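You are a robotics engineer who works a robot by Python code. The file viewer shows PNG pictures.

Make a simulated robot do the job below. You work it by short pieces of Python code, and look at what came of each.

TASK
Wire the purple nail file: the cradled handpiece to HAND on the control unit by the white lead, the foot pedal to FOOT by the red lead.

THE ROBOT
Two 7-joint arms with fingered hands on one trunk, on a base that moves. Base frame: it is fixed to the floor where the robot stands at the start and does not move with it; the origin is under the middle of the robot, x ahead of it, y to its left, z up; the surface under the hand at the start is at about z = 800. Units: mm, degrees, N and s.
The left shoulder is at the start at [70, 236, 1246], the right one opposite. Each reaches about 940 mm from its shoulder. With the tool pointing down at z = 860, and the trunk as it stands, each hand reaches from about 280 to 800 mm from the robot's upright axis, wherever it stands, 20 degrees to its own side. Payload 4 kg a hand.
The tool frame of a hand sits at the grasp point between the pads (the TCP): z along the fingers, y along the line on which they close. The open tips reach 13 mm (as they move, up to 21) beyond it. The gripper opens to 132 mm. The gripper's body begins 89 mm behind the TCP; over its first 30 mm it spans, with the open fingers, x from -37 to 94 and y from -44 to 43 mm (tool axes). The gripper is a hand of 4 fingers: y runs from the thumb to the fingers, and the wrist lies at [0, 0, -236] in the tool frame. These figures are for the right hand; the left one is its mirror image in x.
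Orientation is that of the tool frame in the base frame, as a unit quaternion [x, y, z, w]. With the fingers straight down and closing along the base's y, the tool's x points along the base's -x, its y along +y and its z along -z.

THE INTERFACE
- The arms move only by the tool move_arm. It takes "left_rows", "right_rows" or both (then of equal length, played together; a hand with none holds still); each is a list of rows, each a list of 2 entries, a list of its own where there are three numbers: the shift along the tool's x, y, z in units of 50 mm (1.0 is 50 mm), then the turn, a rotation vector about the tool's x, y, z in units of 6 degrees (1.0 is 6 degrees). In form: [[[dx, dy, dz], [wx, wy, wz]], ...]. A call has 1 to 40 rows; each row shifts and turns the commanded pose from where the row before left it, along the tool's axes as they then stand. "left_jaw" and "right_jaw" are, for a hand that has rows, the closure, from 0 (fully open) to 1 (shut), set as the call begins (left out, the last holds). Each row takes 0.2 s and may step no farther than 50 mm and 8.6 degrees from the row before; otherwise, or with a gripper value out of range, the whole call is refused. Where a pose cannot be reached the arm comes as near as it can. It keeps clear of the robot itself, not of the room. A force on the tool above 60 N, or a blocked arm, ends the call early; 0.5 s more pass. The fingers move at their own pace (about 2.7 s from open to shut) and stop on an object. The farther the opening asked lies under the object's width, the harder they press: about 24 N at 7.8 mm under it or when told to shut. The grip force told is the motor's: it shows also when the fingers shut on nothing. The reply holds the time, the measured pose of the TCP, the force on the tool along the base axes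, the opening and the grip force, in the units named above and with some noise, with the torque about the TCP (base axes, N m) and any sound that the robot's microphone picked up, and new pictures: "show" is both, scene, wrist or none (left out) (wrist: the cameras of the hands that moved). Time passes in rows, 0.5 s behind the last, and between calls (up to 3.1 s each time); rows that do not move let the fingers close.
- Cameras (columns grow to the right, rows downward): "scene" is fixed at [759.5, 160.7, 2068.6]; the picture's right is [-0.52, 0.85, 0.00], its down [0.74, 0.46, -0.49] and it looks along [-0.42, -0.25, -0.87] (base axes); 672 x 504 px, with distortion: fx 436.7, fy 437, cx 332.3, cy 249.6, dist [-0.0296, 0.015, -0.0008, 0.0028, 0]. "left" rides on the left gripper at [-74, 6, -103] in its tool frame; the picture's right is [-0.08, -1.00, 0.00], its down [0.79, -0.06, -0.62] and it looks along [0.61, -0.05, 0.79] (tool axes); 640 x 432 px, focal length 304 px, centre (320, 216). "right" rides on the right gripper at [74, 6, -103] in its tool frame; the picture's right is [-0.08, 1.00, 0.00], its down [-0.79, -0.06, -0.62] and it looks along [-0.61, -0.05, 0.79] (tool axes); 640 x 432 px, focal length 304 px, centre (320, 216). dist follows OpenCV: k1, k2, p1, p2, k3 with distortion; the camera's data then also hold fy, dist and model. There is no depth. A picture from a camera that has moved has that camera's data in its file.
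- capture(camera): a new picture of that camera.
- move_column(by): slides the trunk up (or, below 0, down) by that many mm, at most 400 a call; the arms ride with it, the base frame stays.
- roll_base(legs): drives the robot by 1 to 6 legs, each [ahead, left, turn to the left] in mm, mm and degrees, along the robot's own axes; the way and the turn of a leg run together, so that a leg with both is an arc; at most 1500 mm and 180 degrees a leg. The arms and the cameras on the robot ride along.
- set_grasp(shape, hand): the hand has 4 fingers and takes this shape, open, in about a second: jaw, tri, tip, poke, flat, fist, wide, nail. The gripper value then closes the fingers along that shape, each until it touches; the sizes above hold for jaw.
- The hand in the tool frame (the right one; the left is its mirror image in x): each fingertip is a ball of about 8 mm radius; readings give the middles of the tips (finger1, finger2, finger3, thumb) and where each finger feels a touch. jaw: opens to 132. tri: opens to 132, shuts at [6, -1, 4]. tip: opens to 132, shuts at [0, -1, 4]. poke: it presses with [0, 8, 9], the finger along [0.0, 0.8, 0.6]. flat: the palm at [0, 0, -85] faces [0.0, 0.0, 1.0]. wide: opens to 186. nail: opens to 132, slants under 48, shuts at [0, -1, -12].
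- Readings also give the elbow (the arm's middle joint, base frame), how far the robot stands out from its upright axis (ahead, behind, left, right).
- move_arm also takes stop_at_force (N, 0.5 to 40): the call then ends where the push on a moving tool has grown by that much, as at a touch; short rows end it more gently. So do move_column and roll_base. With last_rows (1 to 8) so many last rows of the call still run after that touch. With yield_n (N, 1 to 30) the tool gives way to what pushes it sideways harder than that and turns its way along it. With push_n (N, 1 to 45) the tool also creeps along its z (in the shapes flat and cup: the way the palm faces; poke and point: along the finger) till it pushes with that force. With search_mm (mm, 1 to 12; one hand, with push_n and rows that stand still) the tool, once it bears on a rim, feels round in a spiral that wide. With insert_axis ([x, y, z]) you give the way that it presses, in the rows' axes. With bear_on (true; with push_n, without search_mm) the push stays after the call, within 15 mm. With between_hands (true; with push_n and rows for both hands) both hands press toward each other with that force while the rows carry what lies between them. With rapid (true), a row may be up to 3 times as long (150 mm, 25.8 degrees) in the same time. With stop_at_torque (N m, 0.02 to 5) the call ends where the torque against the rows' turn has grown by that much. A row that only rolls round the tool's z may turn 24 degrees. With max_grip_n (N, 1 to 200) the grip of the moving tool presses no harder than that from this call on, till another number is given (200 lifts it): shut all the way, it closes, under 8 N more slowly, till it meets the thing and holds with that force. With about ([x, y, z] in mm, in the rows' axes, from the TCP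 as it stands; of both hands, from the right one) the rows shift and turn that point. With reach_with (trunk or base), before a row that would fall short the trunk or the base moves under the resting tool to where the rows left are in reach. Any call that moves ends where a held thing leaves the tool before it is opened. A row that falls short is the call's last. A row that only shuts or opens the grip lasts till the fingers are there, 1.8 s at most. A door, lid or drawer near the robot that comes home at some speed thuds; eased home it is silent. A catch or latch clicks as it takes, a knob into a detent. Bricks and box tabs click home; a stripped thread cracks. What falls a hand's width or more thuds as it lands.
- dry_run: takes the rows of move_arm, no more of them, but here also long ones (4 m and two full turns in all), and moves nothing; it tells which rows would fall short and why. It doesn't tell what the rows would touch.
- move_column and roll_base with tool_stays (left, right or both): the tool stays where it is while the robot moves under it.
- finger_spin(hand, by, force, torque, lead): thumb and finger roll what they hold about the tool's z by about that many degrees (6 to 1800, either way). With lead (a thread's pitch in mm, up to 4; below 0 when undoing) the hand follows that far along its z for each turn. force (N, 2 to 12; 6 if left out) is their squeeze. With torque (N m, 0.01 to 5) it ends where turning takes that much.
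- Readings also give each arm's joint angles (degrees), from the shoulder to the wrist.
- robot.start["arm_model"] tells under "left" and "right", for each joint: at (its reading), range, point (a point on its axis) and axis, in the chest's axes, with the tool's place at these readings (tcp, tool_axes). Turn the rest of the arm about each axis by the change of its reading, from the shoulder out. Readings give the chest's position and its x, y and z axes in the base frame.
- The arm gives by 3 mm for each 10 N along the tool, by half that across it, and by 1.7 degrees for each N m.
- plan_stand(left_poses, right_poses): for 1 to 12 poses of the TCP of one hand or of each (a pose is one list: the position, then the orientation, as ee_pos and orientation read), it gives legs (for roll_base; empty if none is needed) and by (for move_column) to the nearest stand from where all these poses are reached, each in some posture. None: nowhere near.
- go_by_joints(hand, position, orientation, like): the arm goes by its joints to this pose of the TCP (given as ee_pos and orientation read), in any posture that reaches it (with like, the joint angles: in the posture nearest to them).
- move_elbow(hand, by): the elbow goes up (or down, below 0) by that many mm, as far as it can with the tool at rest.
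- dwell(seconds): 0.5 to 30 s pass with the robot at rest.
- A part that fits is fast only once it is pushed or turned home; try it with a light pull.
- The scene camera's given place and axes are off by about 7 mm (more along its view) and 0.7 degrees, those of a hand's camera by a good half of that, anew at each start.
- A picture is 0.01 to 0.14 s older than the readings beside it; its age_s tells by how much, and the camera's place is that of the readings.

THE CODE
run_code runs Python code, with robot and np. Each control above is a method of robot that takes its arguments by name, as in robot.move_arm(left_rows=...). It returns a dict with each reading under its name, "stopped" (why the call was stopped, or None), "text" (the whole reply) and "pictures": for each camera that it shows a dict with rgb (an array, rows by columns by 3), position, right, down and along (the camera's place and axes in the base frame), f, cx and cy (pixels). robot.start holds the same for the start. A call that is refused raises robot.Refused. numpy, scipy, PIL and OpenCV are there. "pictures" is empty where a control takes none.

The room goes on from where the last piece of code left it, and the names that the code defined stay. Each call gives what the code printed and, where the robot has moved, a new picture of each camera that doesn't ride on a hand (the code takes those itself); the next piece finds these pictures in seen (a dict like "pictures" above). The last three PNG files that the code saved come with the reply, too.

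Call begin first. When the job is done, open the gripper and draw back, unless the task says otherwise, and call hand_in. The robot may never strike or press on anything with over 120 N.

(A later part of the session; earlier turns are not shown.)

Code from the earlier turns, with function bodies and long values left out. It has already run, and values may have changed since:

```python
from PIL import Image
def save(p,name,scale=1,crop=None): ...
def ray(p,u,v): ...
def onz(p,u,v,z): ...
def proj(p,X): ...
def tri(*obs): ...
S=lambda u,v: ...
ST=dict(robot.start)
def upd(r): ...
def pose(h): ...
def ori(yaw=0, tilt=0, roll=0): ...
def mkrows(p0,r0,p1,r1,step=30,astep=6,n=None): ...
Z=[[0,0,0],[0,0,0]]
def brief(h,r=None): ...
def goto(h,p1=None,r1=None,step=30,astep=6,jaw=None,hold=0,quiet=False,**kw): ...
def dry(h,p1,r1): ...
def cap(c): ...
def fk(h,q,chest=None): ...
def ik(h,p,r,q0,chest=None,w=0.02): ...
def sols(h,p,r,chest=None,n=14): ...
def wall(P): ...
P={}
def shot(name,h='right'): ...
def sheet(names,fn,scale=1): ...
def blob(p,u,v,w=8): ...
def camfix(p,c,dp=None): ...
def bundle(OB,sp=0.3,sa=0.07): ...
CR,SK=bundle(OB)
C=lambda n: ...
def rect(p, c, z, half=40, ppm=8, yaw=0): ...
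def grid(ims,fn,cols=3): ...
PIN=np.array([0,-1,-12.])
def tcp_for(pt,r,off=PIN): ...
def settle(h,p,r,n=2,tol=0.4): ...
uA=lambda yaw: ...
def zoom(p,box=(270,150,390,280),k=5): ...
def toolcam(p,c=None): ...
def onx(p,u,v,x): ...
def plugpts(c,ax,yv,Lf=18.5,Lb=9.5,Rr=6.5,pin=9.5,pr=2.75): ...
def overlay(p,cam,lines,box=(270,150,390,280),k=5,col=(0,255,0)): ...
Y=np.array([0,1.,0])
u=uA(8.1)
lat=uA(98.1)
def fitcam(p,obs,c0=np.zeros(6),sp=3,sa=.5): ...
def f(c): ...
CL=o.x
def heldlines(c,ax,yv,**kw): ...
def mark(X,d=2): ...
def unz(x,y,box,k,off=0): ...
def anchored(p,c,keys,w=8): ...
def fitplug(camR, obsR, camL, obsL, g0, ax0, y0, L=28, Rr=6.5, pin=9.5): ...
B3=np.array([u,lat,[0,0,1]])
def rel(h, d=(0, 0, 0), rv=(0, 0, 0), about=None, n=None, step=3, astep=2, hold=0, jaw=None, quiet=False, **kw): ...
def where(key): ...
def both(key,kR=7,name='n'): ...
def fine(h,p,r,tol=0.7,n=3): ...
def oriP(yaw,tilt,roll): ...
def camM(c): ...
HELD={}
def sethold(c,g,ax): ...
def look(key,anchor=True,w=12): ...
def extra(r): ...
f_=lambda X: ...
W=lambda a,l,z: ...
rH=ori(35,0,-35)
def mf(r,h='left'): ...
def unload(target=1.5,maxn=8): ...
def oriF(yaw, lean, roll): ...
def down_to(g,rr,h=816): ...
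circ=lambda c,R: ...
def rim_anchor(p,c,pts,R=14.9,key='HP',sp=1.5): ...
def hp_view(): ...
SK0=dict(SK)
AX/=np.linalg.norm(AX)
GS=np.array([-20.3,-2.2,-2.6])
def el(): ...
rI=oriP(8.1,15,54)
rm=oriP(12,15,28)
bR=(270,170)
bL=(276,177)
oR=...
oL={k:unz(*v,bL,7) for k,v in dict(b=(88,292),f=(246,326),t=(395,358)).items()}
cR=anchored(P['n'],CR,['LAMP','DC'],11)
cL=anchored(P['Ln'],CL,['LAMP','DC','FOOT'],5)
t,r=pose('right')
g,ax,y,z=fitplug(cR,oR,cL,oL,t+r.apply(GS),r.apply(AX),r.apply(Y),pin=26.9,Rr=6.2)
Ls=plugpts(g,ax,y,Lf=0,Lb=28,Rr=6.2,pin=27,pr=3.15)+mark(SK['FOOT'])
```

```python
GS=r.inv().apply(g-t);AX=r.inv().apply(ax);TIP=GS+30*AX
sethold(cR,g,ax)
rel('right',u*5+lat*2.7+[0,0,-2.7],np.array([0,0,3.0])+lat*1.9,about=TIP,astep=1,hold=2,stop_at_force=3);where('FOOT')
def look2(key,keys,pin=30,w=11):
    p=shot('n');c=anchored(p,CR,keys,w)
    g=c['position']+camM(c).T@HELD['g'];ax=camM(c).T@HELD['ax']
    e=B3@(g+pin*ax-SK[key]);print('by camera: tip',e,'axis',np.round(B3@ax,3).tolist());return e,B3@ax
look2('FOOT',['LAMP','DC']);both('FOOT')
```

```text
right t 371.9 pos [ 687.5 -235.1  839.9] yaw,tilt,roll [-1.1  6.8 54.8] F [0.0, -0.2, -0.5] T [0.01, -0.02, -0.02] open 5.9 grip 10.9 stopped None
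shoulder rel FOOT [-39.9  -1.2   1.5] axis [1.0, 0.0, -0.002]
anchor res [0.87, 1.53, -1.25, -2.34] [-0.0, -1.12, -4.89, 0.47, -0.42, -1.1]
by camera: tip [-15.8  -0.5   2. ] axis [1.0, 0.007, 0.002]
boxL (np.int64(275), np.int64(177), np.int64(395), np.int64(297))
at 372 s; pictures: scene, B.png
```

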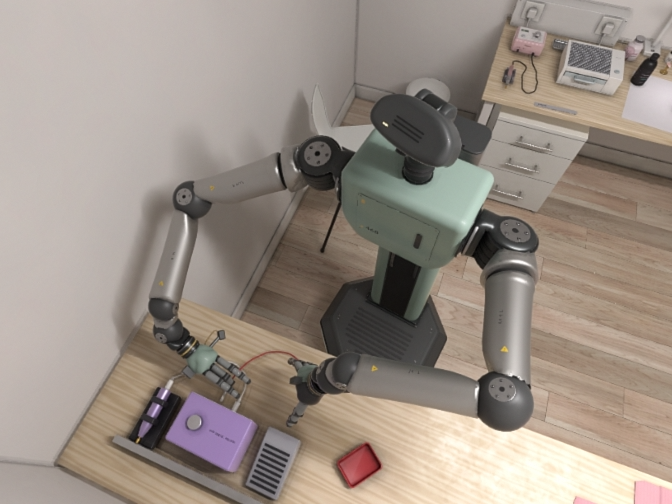

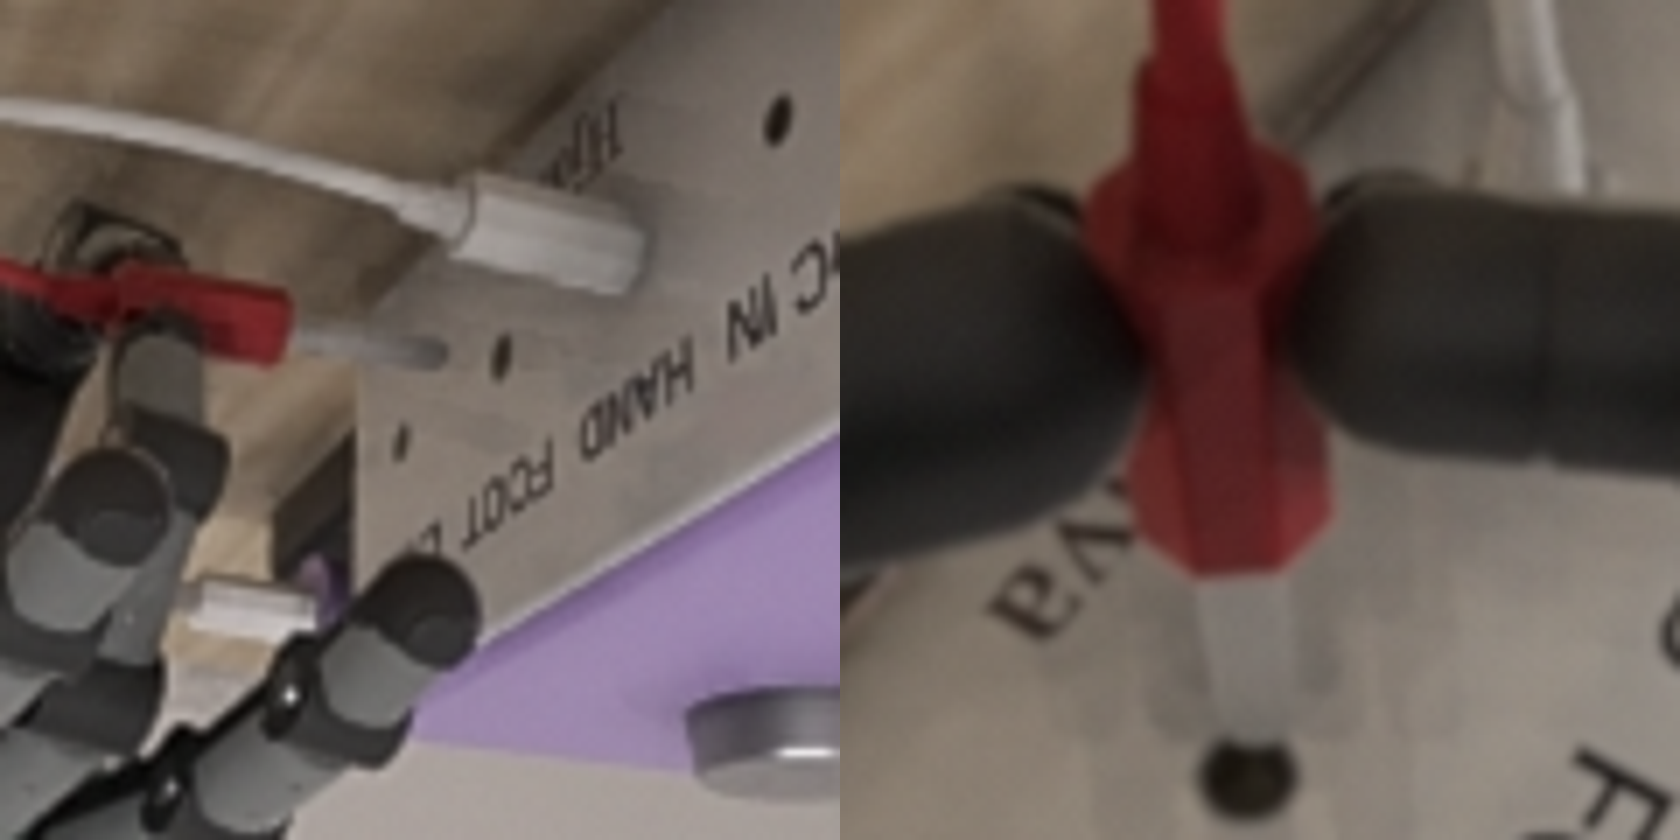

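```python
def anch_manual(p,c,obs):
    c2,res=fitcam(p,obs,c,sp=0.9,sa=0.12);print('anchor res',res.tolist(),np.round(c2-c,2).tolist());return camfix(p,c2)
bL=(275,177)
cR=anch_manual(P['n'],CR,[(SK['FOOT'],unz(1248,775,bR,7,840)),(SK['LAMP'],np.array(blob(P['n'],*proj(C('n'),SK['LAMP']),w=13)))])
cL=anchored(P['Ln'],CL,['LAMP','DC','FOOT'],5)
oL={k:unz(*v,bL,7) for k,v in dict(b=(120,300),f=(282,328),t=(432,353)).items()}
t,r=pose('right')
g,ax,y,z=fitplug(cR,oR,cL,oL,t+r.apply(GS),r.apply(AX),r.apply(Y),pin=26.9,Rr=6.2)
print('shoulder rel socket',B3@(g-SK['FOOT']),'tip',B3@(g+30*ax-SK['FOOT']),'axis',np.round(B3@ax,3).tolist())
```

```text
anchor res [-0.08, 0.22, 0.06, -0.14] [-0.16, 0.96, 0.57, -0.05, -0.01, 0.01]
anchor res [0.46, -0.09, -0.51, -0.1, 0.09, 0.2] [-0.63, -0.02, 0.47, -0.02, 0.01, -0.07]
fit [-0.23, 1.13, 0.33, 0.16, -0.16, -0.25, 26.96, 6.3] sd [0.23, 0.17, 0.13, 0.72, 0.3, 0.35, 0.29, 0.07] rms 1.04
shoulder rel socket [-39.9  -0.1   1.8] tip [-9.9 -0.2  1.8] axis [1.0, -0.004, 0.001]
at 372 s; pictures: none, as the robot has not moved
```

```python
rel('right',u*5+[0,0,-1.5],hold=2,stop_at_force=3);where('FOOT');both('FOOT')
im1=np.array(Image.open('B.png'))
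r=rel('right',u*12,step=1,hold=3,stop_at_force=3);where('FOOT');extra(r);both('FOOT')
Image.fromarray(im1).save('A.png')
```

```text
right t 372.9 pos [ 691.5 -232.4  838.2] yaw,tilt,roll [-1.1  6.8 54.8] F [-0.2, -0.2, -0.2] T [-0.01, 0.02, 0.02] open 5.9 grip 10.6 stopped None
shoulder rel FOOT [-35.5   0.9  -0.2] axis [1.0, 0.0, -0.002]
boxL (np.int64(275), np.int64(177), np.int64(395), np.int64(297))
right t 376.1 pos [ 704.8 -232.2  839. ] yaw,tilt,roll [-1.1  6.8 54.8] F [-0.3, -0.4, -0.1] T [-0.02, 0.0, 0.02] open 5.9 grip 11.1 stopped None
shoulder rel FOOT [-22.3  -0.8   0.6] axis [1.0, 0.0, -0.002]
['right_mean force: [-0.18, -0.03, -0.21]', 'right_touch: [-, [0.9, 4.1, -9.4], -, [0.1, -9.4, -8.9]]']
boxL (np.int64(275), np.int64(177), np.int64(395), np.int64(297))
at 376 s; pictures: scene, B.png, A.png
```

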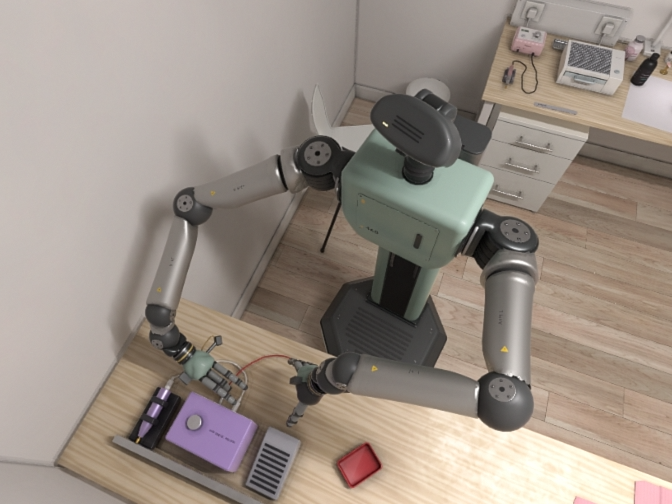

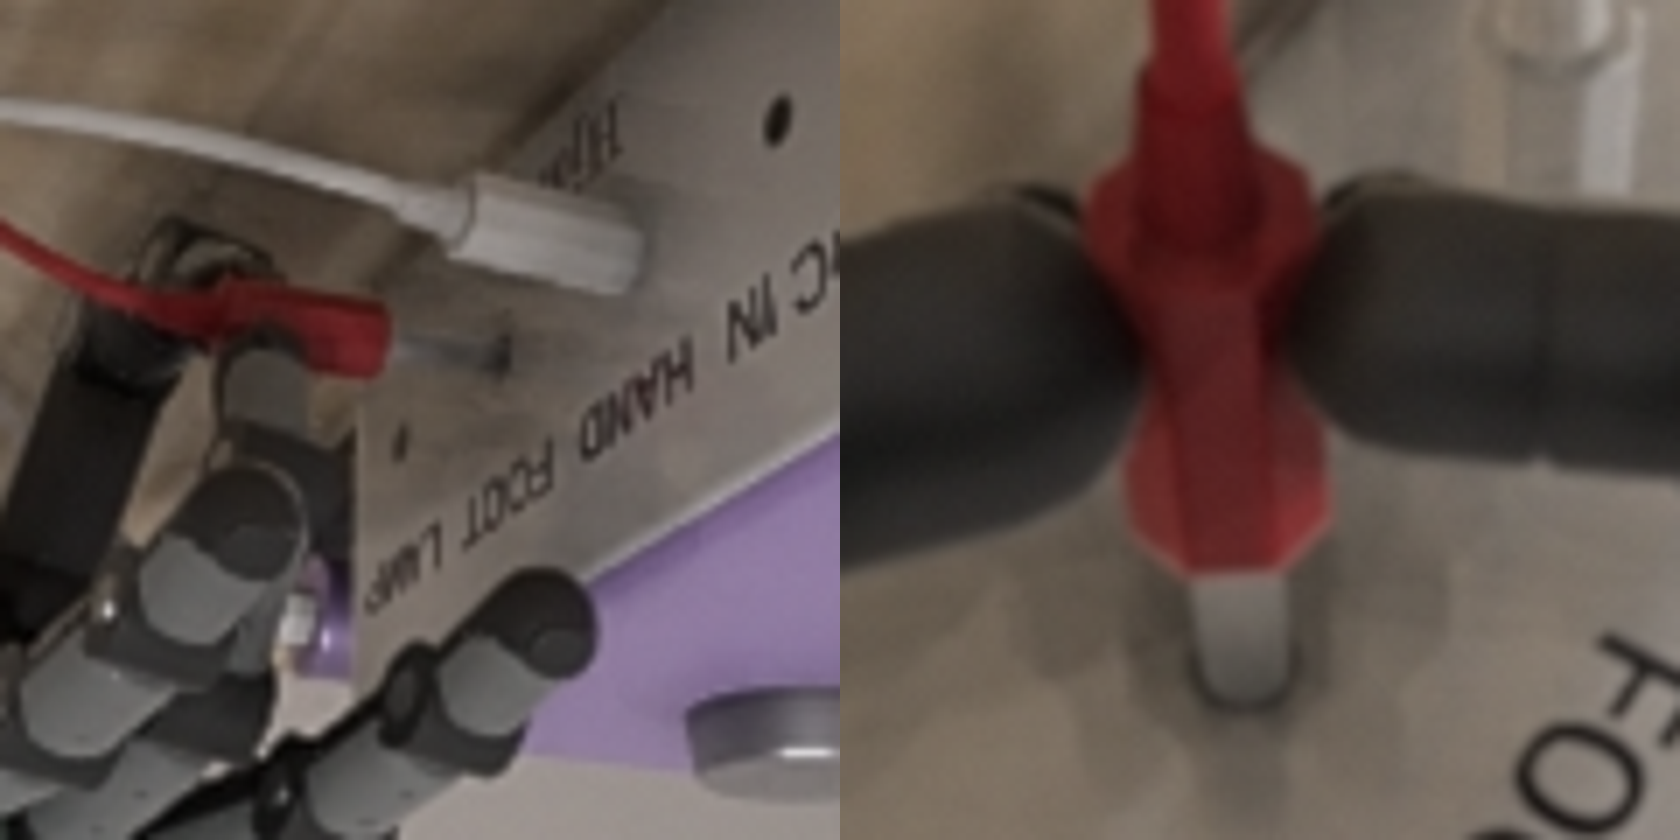

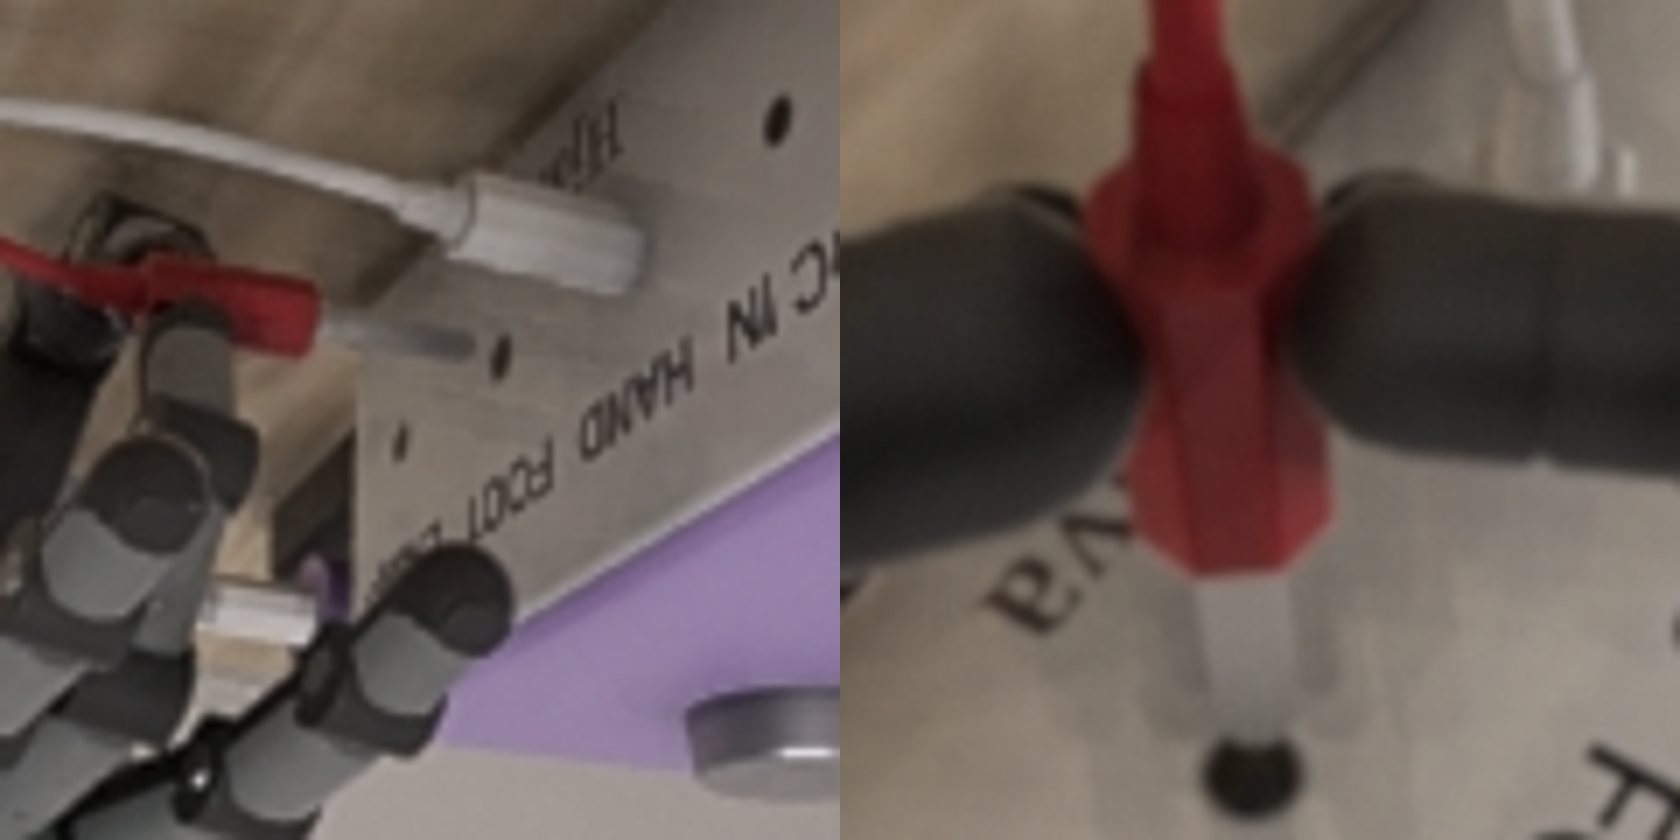

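```python
r=rel('right',u*18,step=1.2,hold=3,stop_at_force=3.5);where('FOOT');extra(r);both('FOOT')
```

```text
right t 378.0 pos [ 710.3 -233.   838.5] yaw,tilt,roll [-1.1  6.9 54.8] F [-0.1, 0.2, -0.1] T [0.02, -0.02, 0.0] open 5.2 grip 18.1 stopped stopped in row 7 (right hand): the force on the tool changed by as much as was asked; the commanded pose now lies on the row's line, as far along as the tool got
shoulder rel FOOT [-17.   -2.4   0.1] axis [1.0, -0.001, -0.0]
['right_touch: [-, [-1.1, 3.7, -6.4], -, [-1.2, -8.7, -7.9]]']
boxL (np.int64(275), np.int64(177), np.int64(395), np.int64(297))
at 378 s; pictures: scene, B.png
```

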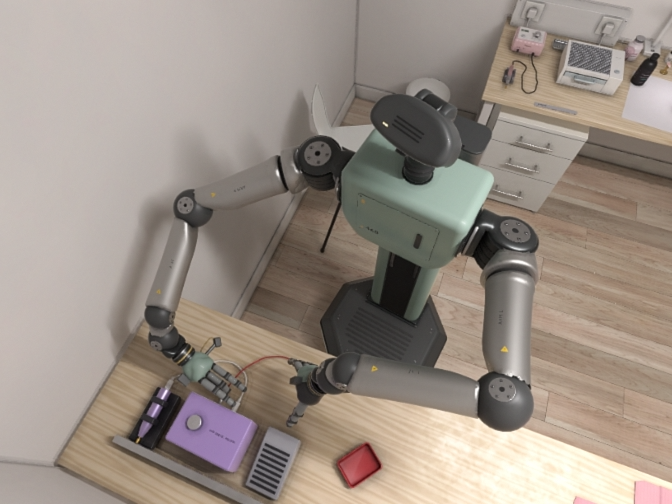

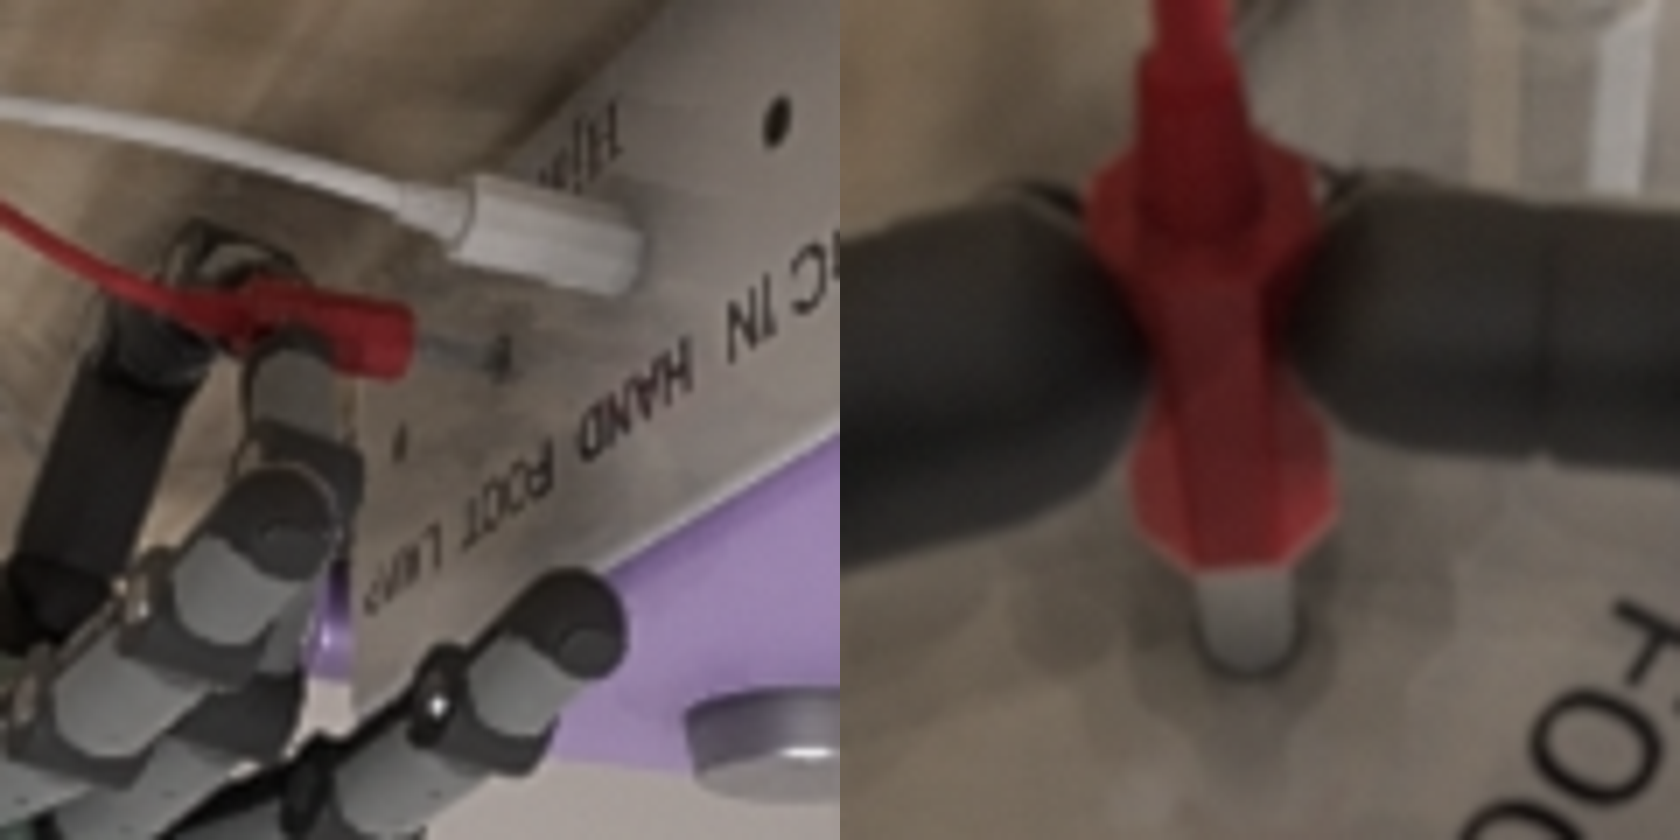

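```python
goto('left',[640,40,1000],None,step=20,jaw=0.9)
goto('left',W(88,110,1000),rH,step=20,astep=5)
goto('left',W(88,25,940),rH,step=12,stop_at_force=5)
r=goto('left',W(88,22,917),rH,step=6,stop_at_force=4)
r=rel('left',[0,0,-16],step=1.5,stop_at_force=4);mf(r)
for i in range(6):
    r=rel('left',[0,0,-3],step=1,hold=3,quiet=True);mf(r)
    if r['left_mean force'][2]>20: break
brief('left');brief('right')
save(cap('left'),'l.png',2)
```

```text
left t 379.8 pos [ 643.2   39.4 1001.1] yaw,tilt,roll [114.9 -26.   -0.3] F [0.4, -0.4, -0.1] T [-0.02, 0.03, -0.02] open 44.6 grip 0.1 stopped None
left t 383.9 pos [ 806.9  -69.3 1000.5] yaw,tilt,roll [ 34.7  -0.1 -35.1] F [-0.9, 0.3, -0.4] T [0.01, 0.0, -0.01] open 13.1 grip 0.0 stopped None
left t 388.7 pos [ 823.3 -154.7  938.1] yaw,tilt,roll [ 34.8  -0.1 -35. ] F [-0.1, -0.1, 0.4] T [0.02, 0.02, 0.0] open 13.1 grip 0.1 stopped None
left t 390.1 pos [ 821.1 -153.8  919.9] yaw,tilt,roll [ 35.3  -0.  -35. ] F [0.2, 0.7, 0.4] T [0.02, -0.03, -0.01] open 13.1 grip 0.0 stopped None
left t 392.6 pos [ 820.8 -153.4  909.8] yaw,tilt,roll [ 35.3  -0.  -35. ] F [-0.9, -0.6, 2.1] T [0.02, 0.01, -0.01] open 13.1 grip 0.1 stopped stopped in row 10 (left hand): the force on the tool changed by as much as was asked; the commanded pose now lies on the row's line, as far along as the tool got
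left mean None [[-23.6, 18.0, 11.5], [-0.6, 17.7, 10.5], [23.1, 19.1, 11.0], None]
left mean [0.25, -0.25, 5.89] [[-23.2, 18.7, 12.2], [0.4, 18.3, 11.1], [22.7, 19.2, 12.2], None]
left mean [-1.79, 0.92, 12.38] [[-22.5, 17.5, 11.7], [0.3, 19.2, 11.2], [23.0, 18.7, 10.7], None]
left mean [-1.77, 1.07, 17.33] [[-22.6, 19.1, 10.6], [0.0, 18.6, 10.6], [22.6, 19.3, 11.5], None]
left mean [-3.42, 1.32, 23.28] [[-22.8, 19.2, 11.0], [-0.1, 19.1, 10.5], [22.6, 19.0, 11.0], None]
left t 399.2 pos [ 820.9 -153.6  910.1] yaw,tilt,roll [ 35.4   0.1 -35.2] F [-2.9, 1.6, 24.0] T [0.13, 0.3, -0.16] open 13.2 grip 0.1 stopped None
right t 399.2 pos [ 707.4 -230.8  839.3] yaw,tilt,roll [-0.6  6.9 54.8] F [0.2, 0.0, -1.0] T [0.0, 0.03, -0.03] open 5.2 grip 10.7 stopped None
at 399 s; pictures: scene, l.png
```

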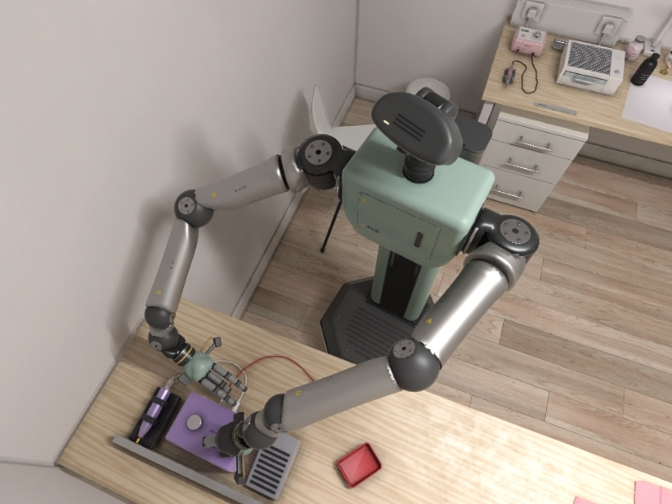

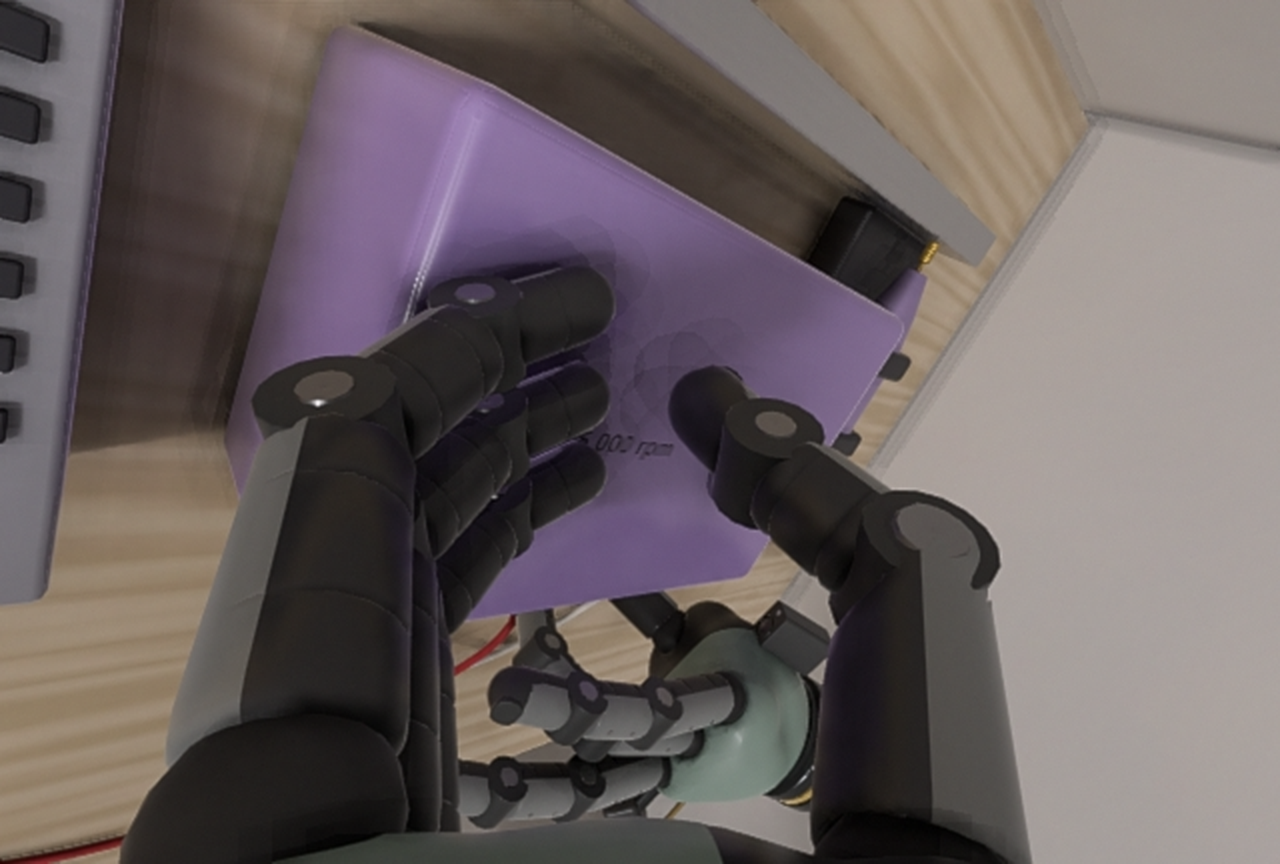

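```python
ims=[]
for i in range(6):
    r=rel('right',u*3.5,step=0.8,hold=3,quiet=True);where('FOOT');extra(r);print(ST['right_torque'],ST['right_gripper_force'],ST['stopped'],r['left_mean force'])
    ims.append(zoom(shot('n'),(270,170,390,290),4))
    if 'heard' in r['text'] or r['stopped'] or r['right_mean force'][0]<-15: break
grid(ims,'A.png',3)
```

```text
shoulder rel FOOT [-17.4  -0.1   0.4] axis [1.0, 0.006, -0.004]
['right_mean force: [-3.38, -0.7, -0.6]', 'right_touch: [-, [-1.7, 4.5, -5.9], -, [-1.9, -8.9, -6.4]]']
[-0.03, 0.0, -0.06] 24.0 None [-1.86, 0.91, 23.32]
shoulder rel FOOT [-13.1  -0.1   1.4] axis [1.0, 0.006, -0.004]
['right_mean force: [-2.91, -1.52, -1.9]', 'right_touch: [-, [-0.4, 3.7, -5.5], -, [-2.3, -8.8, -5.6]]']
[0.02, 0.06, -0.07] 23.9 None [-2.75, 1.49, 24.09]
shoulder rel FOOT [-11.9   1.2   0.5] axis [1.0, 0.008, -0.003]
['right_mean force: [-5.6, -1.29, -1.05]', 'right_touch: [-, [-1.8, 4.0, -6.1], -, [-1.9, -9.3, -6.4]]']
[-0.03, 0.01, -0.04] 23.7 None [-2.36, 0.99, 23.33]
shoulder rel FOOT [-9.1 -2.   0.5] axis [1.0, 0.008, -0.005]
['right_mean force: [-11.12, -1.47, -0.23]', 'right_touch: [-, [-1.0, 4.8, -5.3], -, [-1.4, -9.7, -5.9]]']
[-0.01, -0.02, -0.08] 23.7 None [-2.4, 1.33, 22.9]
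shoulder rel FOOT [-5.3 -1.6 -1.1] axis [1.0, 0.008, -0.005]
['right_mean force: [-8.9, -2.64, -0.17]', 'right_touch: [-, [-1.7, 4.1, -5.9], -, [-0.7, -8.9, -6.1]]']
[0.0, 0.01, -0.09] 24.4 None [-2.82, 1.43, 23.0]
shoulder rel FOOT [-3.9 -1.2  0.2] axis [1.0, 0.008, -0.005]
['right_mean force: [-8.81, -1.61, -0.97]', 'right_touch: [-, [0.0, 3.7, -4.8], -, [-1.3, -8.7, -5.7]]']
[0.01, 0.03, -0.06] 24.2 None [-2.43, 1.19, 22.82]
at 411 s; pictures: scene, A.png
```

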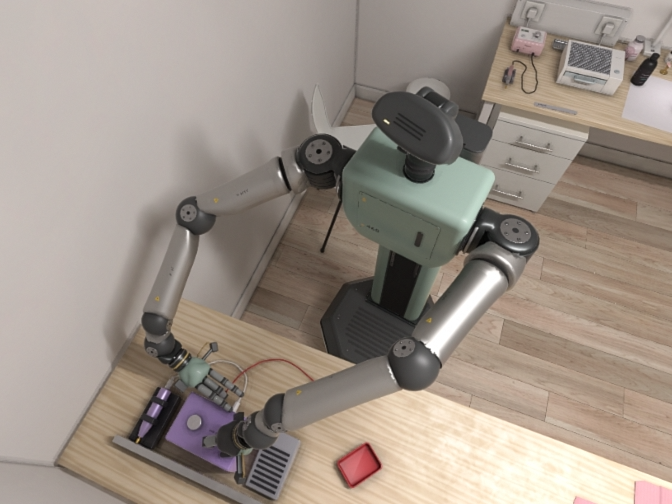

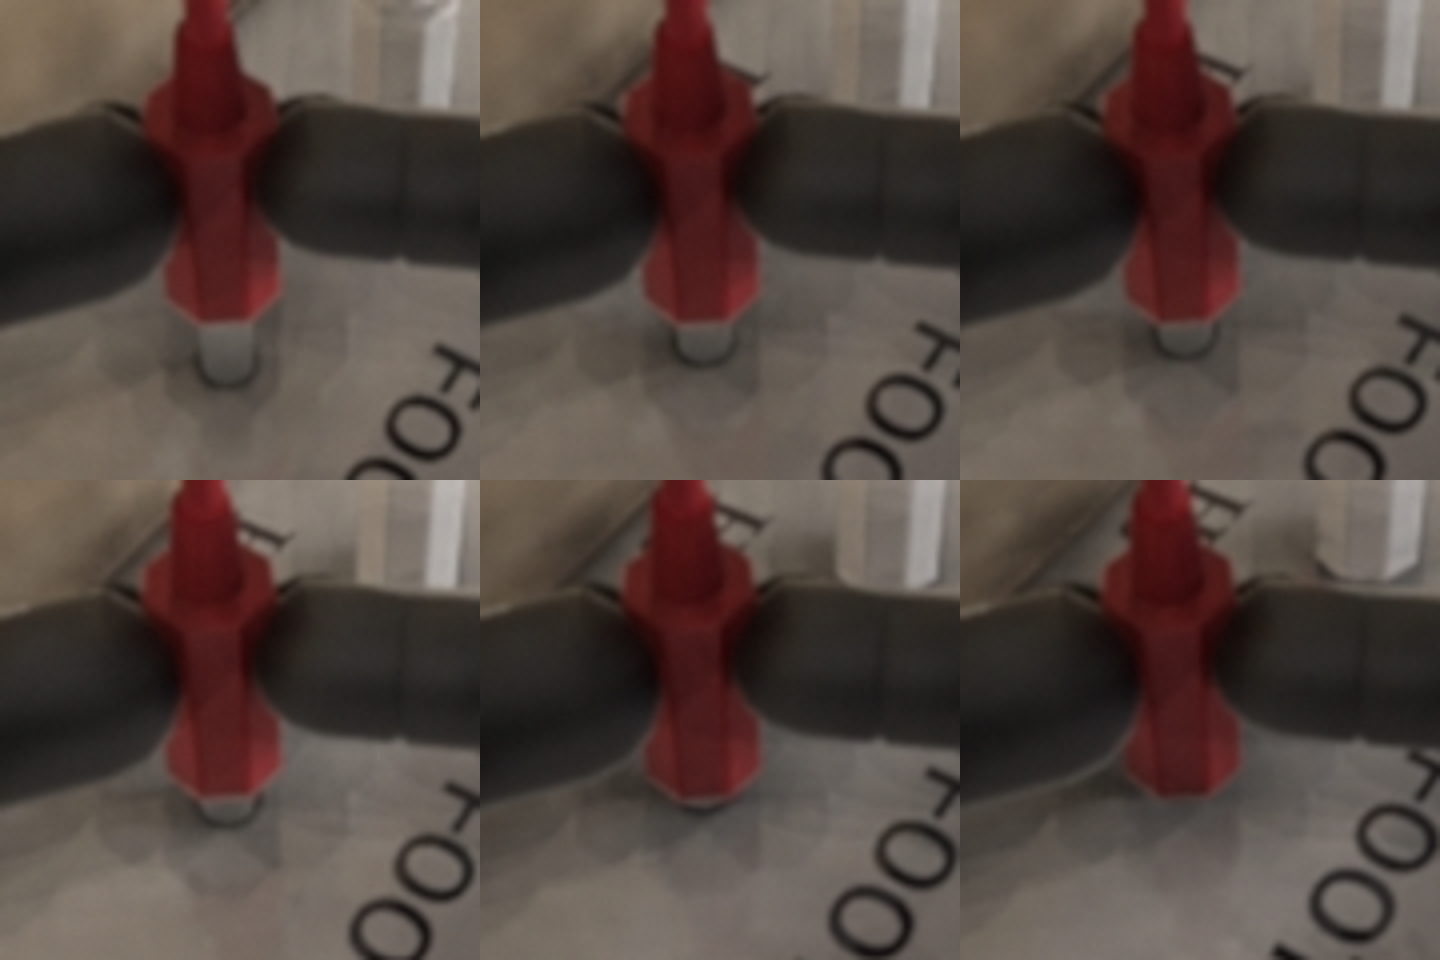

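```python
ims=[]
for i in range(6):
    r=rel('right',u*2.2,step=0.7,hold=3,quiet=True);where('FOOT');extra(r);print(ST['right_torque'],ST['right_gripper_force'],ST['stopped'],r['left_mean force'])
    p=shot('n');ims.append(zoom(p,(270,170,390,290),4));print('LAMP px',np.round(blob(p,*proj(C('n'),SK['LAMP']),16),2).tolist())
    if r['stopped'] or r['right_mean force'][0]<-18: break
grid(ims,'A.png',3)
```

```text
shoulder rel FOOT [-0.1 -0.3  0.4] axis [1.0, 0.008, -0.005]
['right_mean force: [-8.37, -1.44, -0.49]', 'right_touch: [-, [-1.1, 4.3, -4.9], -, [-0.3, -8.9, -6.7]]', 'heard: snap']
[0.06, 0.01, -0.09] 23.7 None [-2.58, 1.23, 23.2]
LAMP px [260.4, 316.87]
shoulder rel FOOT [ 1.7 -0.9 -0. ] axis [1.0, 0.009, -0.004]
['right_mean force: [-12.75, -2.42, -0.01]', 'right_touch: [-, [-1.5, 3.8, -4.3], -, [-0.6, -9.3, -6.1]]']
[-0.01, -0.01, -0.03] 24.3 None [-2.05, 0.92, 22.89]
LAMP px [260.04, 316.47]
shoulder rel FOOT [ 1.8 -1.  -0. ] axis [1.0, 0.009, -0.004]
['right_mean force: [-15.62, -2.23, -0.85]', 'right_touch: [-, [-0.9, 4.2, -5.3], -, [-0.6, -8.8, -6.0]]']
[0.0, -0.03, -0.08] 23.6 None [-1.39, 1.03, 22.5]
LAMP px [260.1, 316.2]
shoulder rel FOOT [ 2.6 -1.9  0.2] axis [1.0, 0.009, -0.009]
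['right_mean force: [-18.02, -4.38, -0.16]', 'right_touch: [-, [-0.2, 4.0, -4.4], -, [0.4, -8.5, -4.9]]']
[0.01, -0.01, -0.13] 23.8 None [-0.64, 1.61, 22.76]
LAMP px [259.32, 313.97]
at 417 s; pictures: scene, A.png
```

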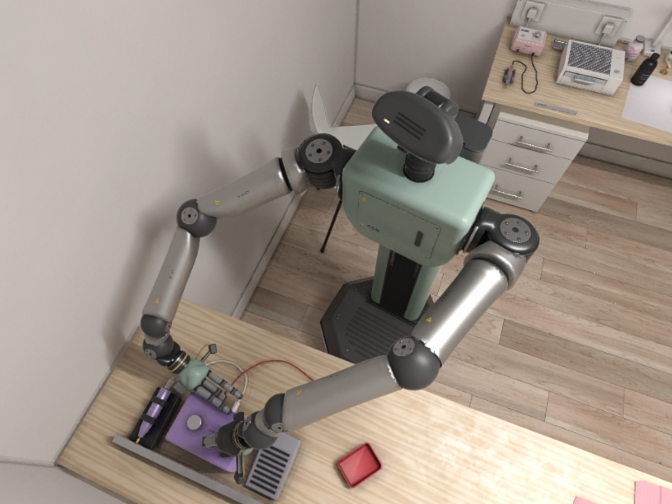

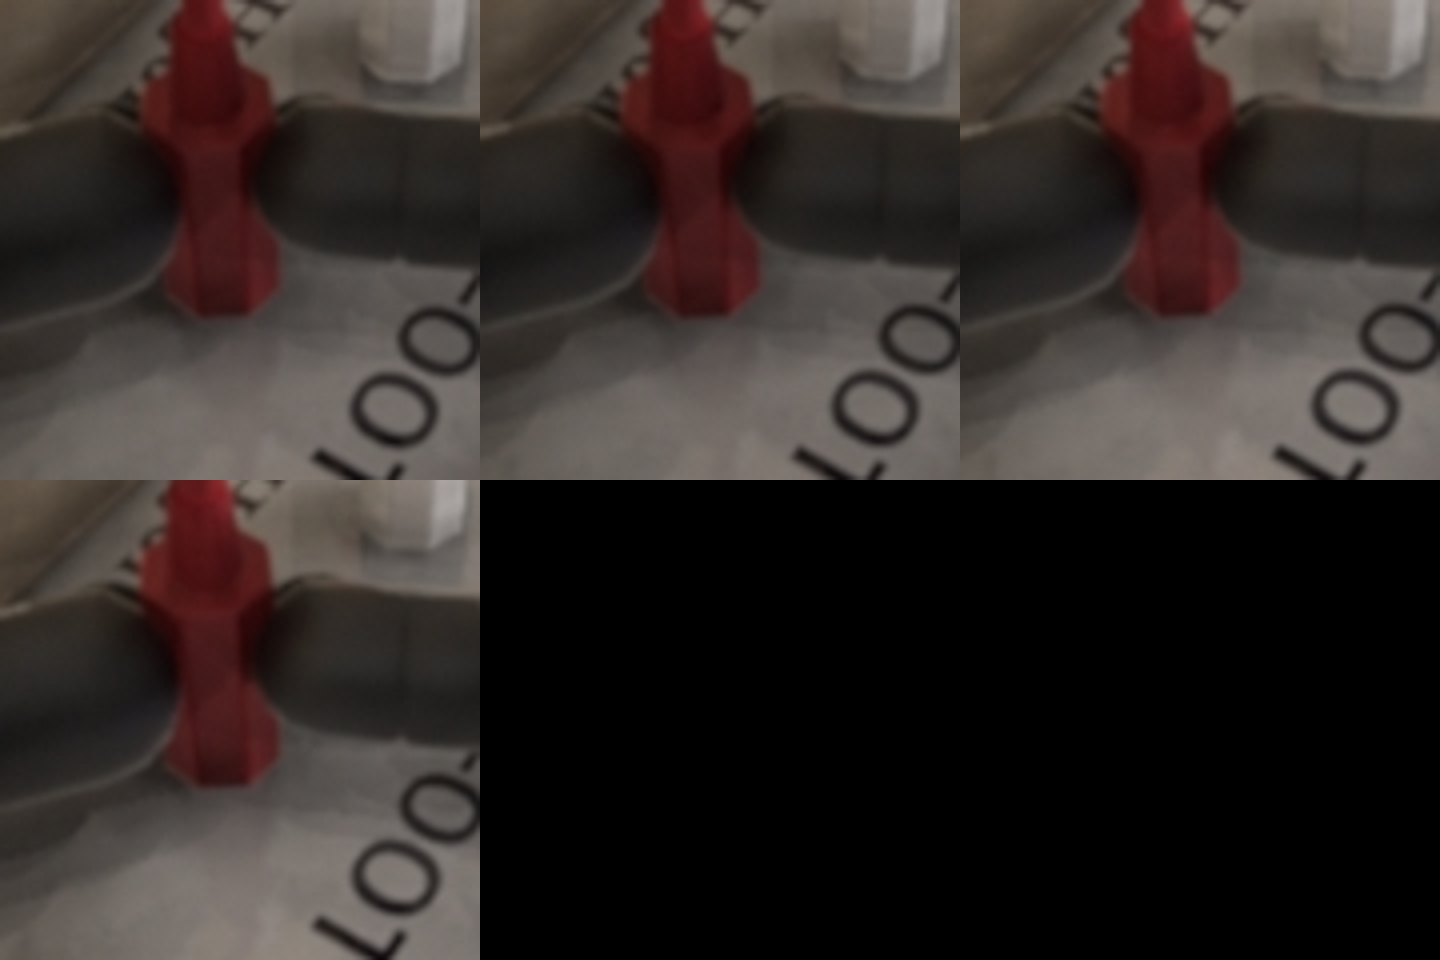

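```python
unload(1.5)
ims=[zoom(shot('n'),(270,170,390,290),4)]
rel('right',u*0.5,n=2)
r=rel('right',[0,0,0.5],n=5,jaw=0.85);extra(r)
ims.append(zoom(shot('n'),(270,170,390,290),4))
t,q=pose('right')
rel('right',q.apply([0,-1.5,-2]),n=2,stop_at_force=3)
rel('right',q.apply([0,0,-24]),step=4,stop_at_force=3)
ims.append(zoom(shot('n'),(270,140,390,260),4))
rel('right',-u*20+[0,0,55],step=10,stop_at_force=4);el()
grid(ims,'A.png',3)
rel('left',[0,0,35],step=4)
goto('left',W(60,140,1000),None,step=20)
goto('left',[560,300,1040],ori(115,-30),step=25,astep=5,jaw=0)
goto('right',[650,-150,930],ori(8,15),step=15,astep=5,hold=2);el()
save(shot('s2'),'r.png',2)
```

```text
back 4.0 [-11.05, -4.06, -1.79] None
back 4.0 [1.46, -1.09, -3.33] None
right t 421.4 pos [ 729.4 -230.1  839.2] yaw,tilt,roll [-0.8  6.8 54.7] F [1.8, -1.2, -4.3] T [0.0, 0.04, -0.04] open 3.4 grip 24.2 stopped None
right t 425.1 pos [ 730.  -228.6  840.1] yaw,tilt,roll [-0.6  6.8 54.8] F [0.3, 0.6, 0.4] T [-0.02, 0.02, -0.01] open 20.8 grip 0.0 stopped None
[]
right t 425.8 pos [ 731.1 -232.5  840.4] yaw,tilt,roll [-0.6  6.8 54.7] F [0.8, -0.5, -0.2] T [0.02, 0.0, 0.01] open 20.8 grip 0.0 stopped None
right t 427.3 pos [ 727.  -249.7  854.6] yaw,tilt,roll [-0.6  6.9 54.7] F [0.3, -0.5, 0.2] T [0.02, 0.01, -0.01] open 20.8 grip 0.0 stopped None
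right t 430.1 pos [ 708.9 -253.   908.8] yaw,tilt,roll [-0.6  6.8 54.7] F [-0.3, 0.1, 0.0] T [-0.01, -0.03, 0.0] open 20.8 grip 0.0 stopped None
elbow [388.1, -507.4, 1205.3] wall 122 [81.0, 54.1, -100.6, 70.8, -41.3, 49.4, 29.1]
left t 432.9 pos [ 820.  -151.9  931.7] yaw,tilt,roll [ 35.3  -0.  -35. ] F [0.6, 1.5, -0.3] T [-0.01, 0.0, 0.03] open 13.7 grip 0.0 stopped None
left t 434.9 pos [779.9 -46.5 999.7] yaw,tilt,roll [ 35.3  -0.  -35. ] F [0.2, -0.3, -0.5] T [0.0, -0.02, -0.02] open 13.7 grip 0.0 stopped None
left t 439.3 pos [ 557.   303.4 1043.3] yaw,tilt,roll [115.  -29.9   0.1] F [-0.6, -0.1, 0.2] T [-0.02, 0.03, 0.0] open 131.1 grip 0.0 stopped None
right t 443.0 pos [ 648.5 -150.8  928.9] yaw,tilt,roll [ 8.  15.  -0.1] F [0.0, -0.3, -0.1] T [0.01, 0.04, 0.0] open 21.1 grip 0.0 stopped None
elbow [463.7, -420.2, 1288.6] wall 196 [99.7, 35.4, -104.8, 108.5, -72.5, -9.2, 64.7]
at 443 s; pictures: scene, A.png, r.png
```

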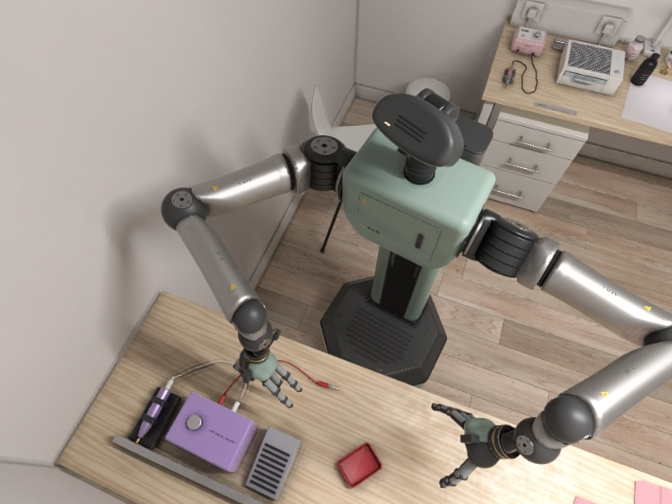

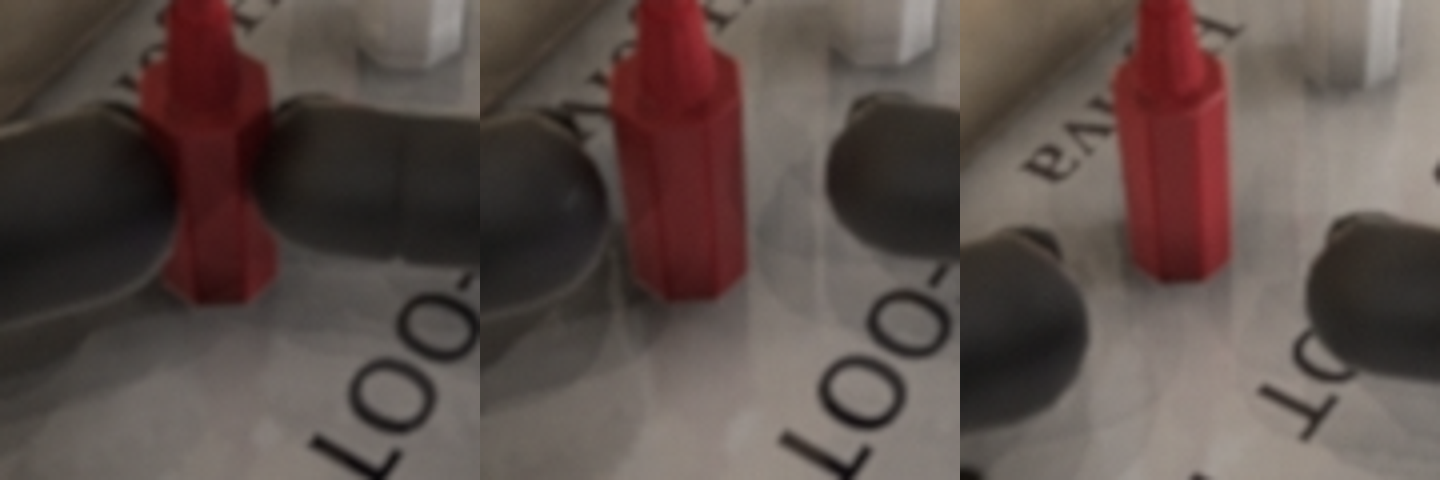

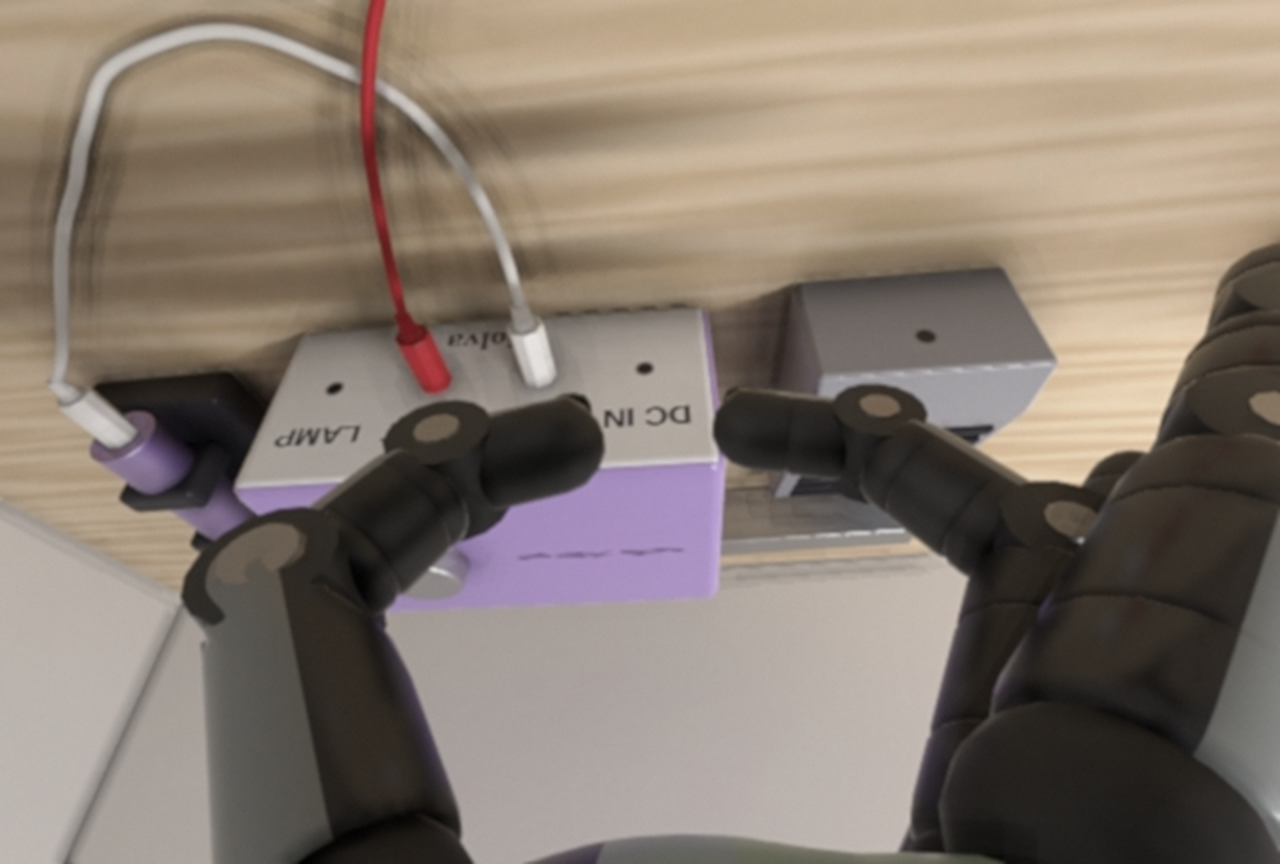

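```python
rN=ori(105,0,3);gN=np.array([549.5,-22,807.3])-uA(105)*3
print(dry('right',tcp_for([gN[0],gN[1],880],rN),rN))
goto('right',tcp_for([gN[0],gN[1],910],rN),rN,step=15,astep=6,jaw=0.8)
goto('right',tcp_for([gN[0],gN[1],850],rN),rN,step=10,hold=2,stop_at_force=3);el()
shot('x');save(P['x'],'r.png',2);grid([rect(C('x'),gN,807.3,50,6,105)],'A.png',1)
t,q=pose('right');print('pinch',t+q.apply(PIN),gN)
```

```text
every row is in reach
right fingertips at the last pose, as now bent (base frame): [[456.0, -74.0, 886.0], [532.0, -30.0, 881.0], [447.0, -29.0, 884.0], [569.0, -20.0, 881.0]]
right t 446.9 pos [547.6 -24.4 898.5] yaw,tilt,roll [105.   -0.1   2.6] F [0.1, 0.0, -0.3] T [0.0, 0.0, 0.01] open 25.0 grip 0.1 stopped None
right t 449.8 pos [548.4 -26.7 837.6] yaw,tilt,roll [104.8   0.3   3.6] F [0.2, 0.5, -0.1] T [0.01, 0.01, 0.01] open 25.0 grip 0.0 stopped None
elbow [505.3, -276.5, 1271.9] wall 332 [96.2, 10.4, -115.4, 98.3, -65.9, 5.8, -17.3]
pinch [550.1 -26.3 849.5] [550.3 -24.9 807.3]
at 450 s; pictures: scene, r.png, A.png
```

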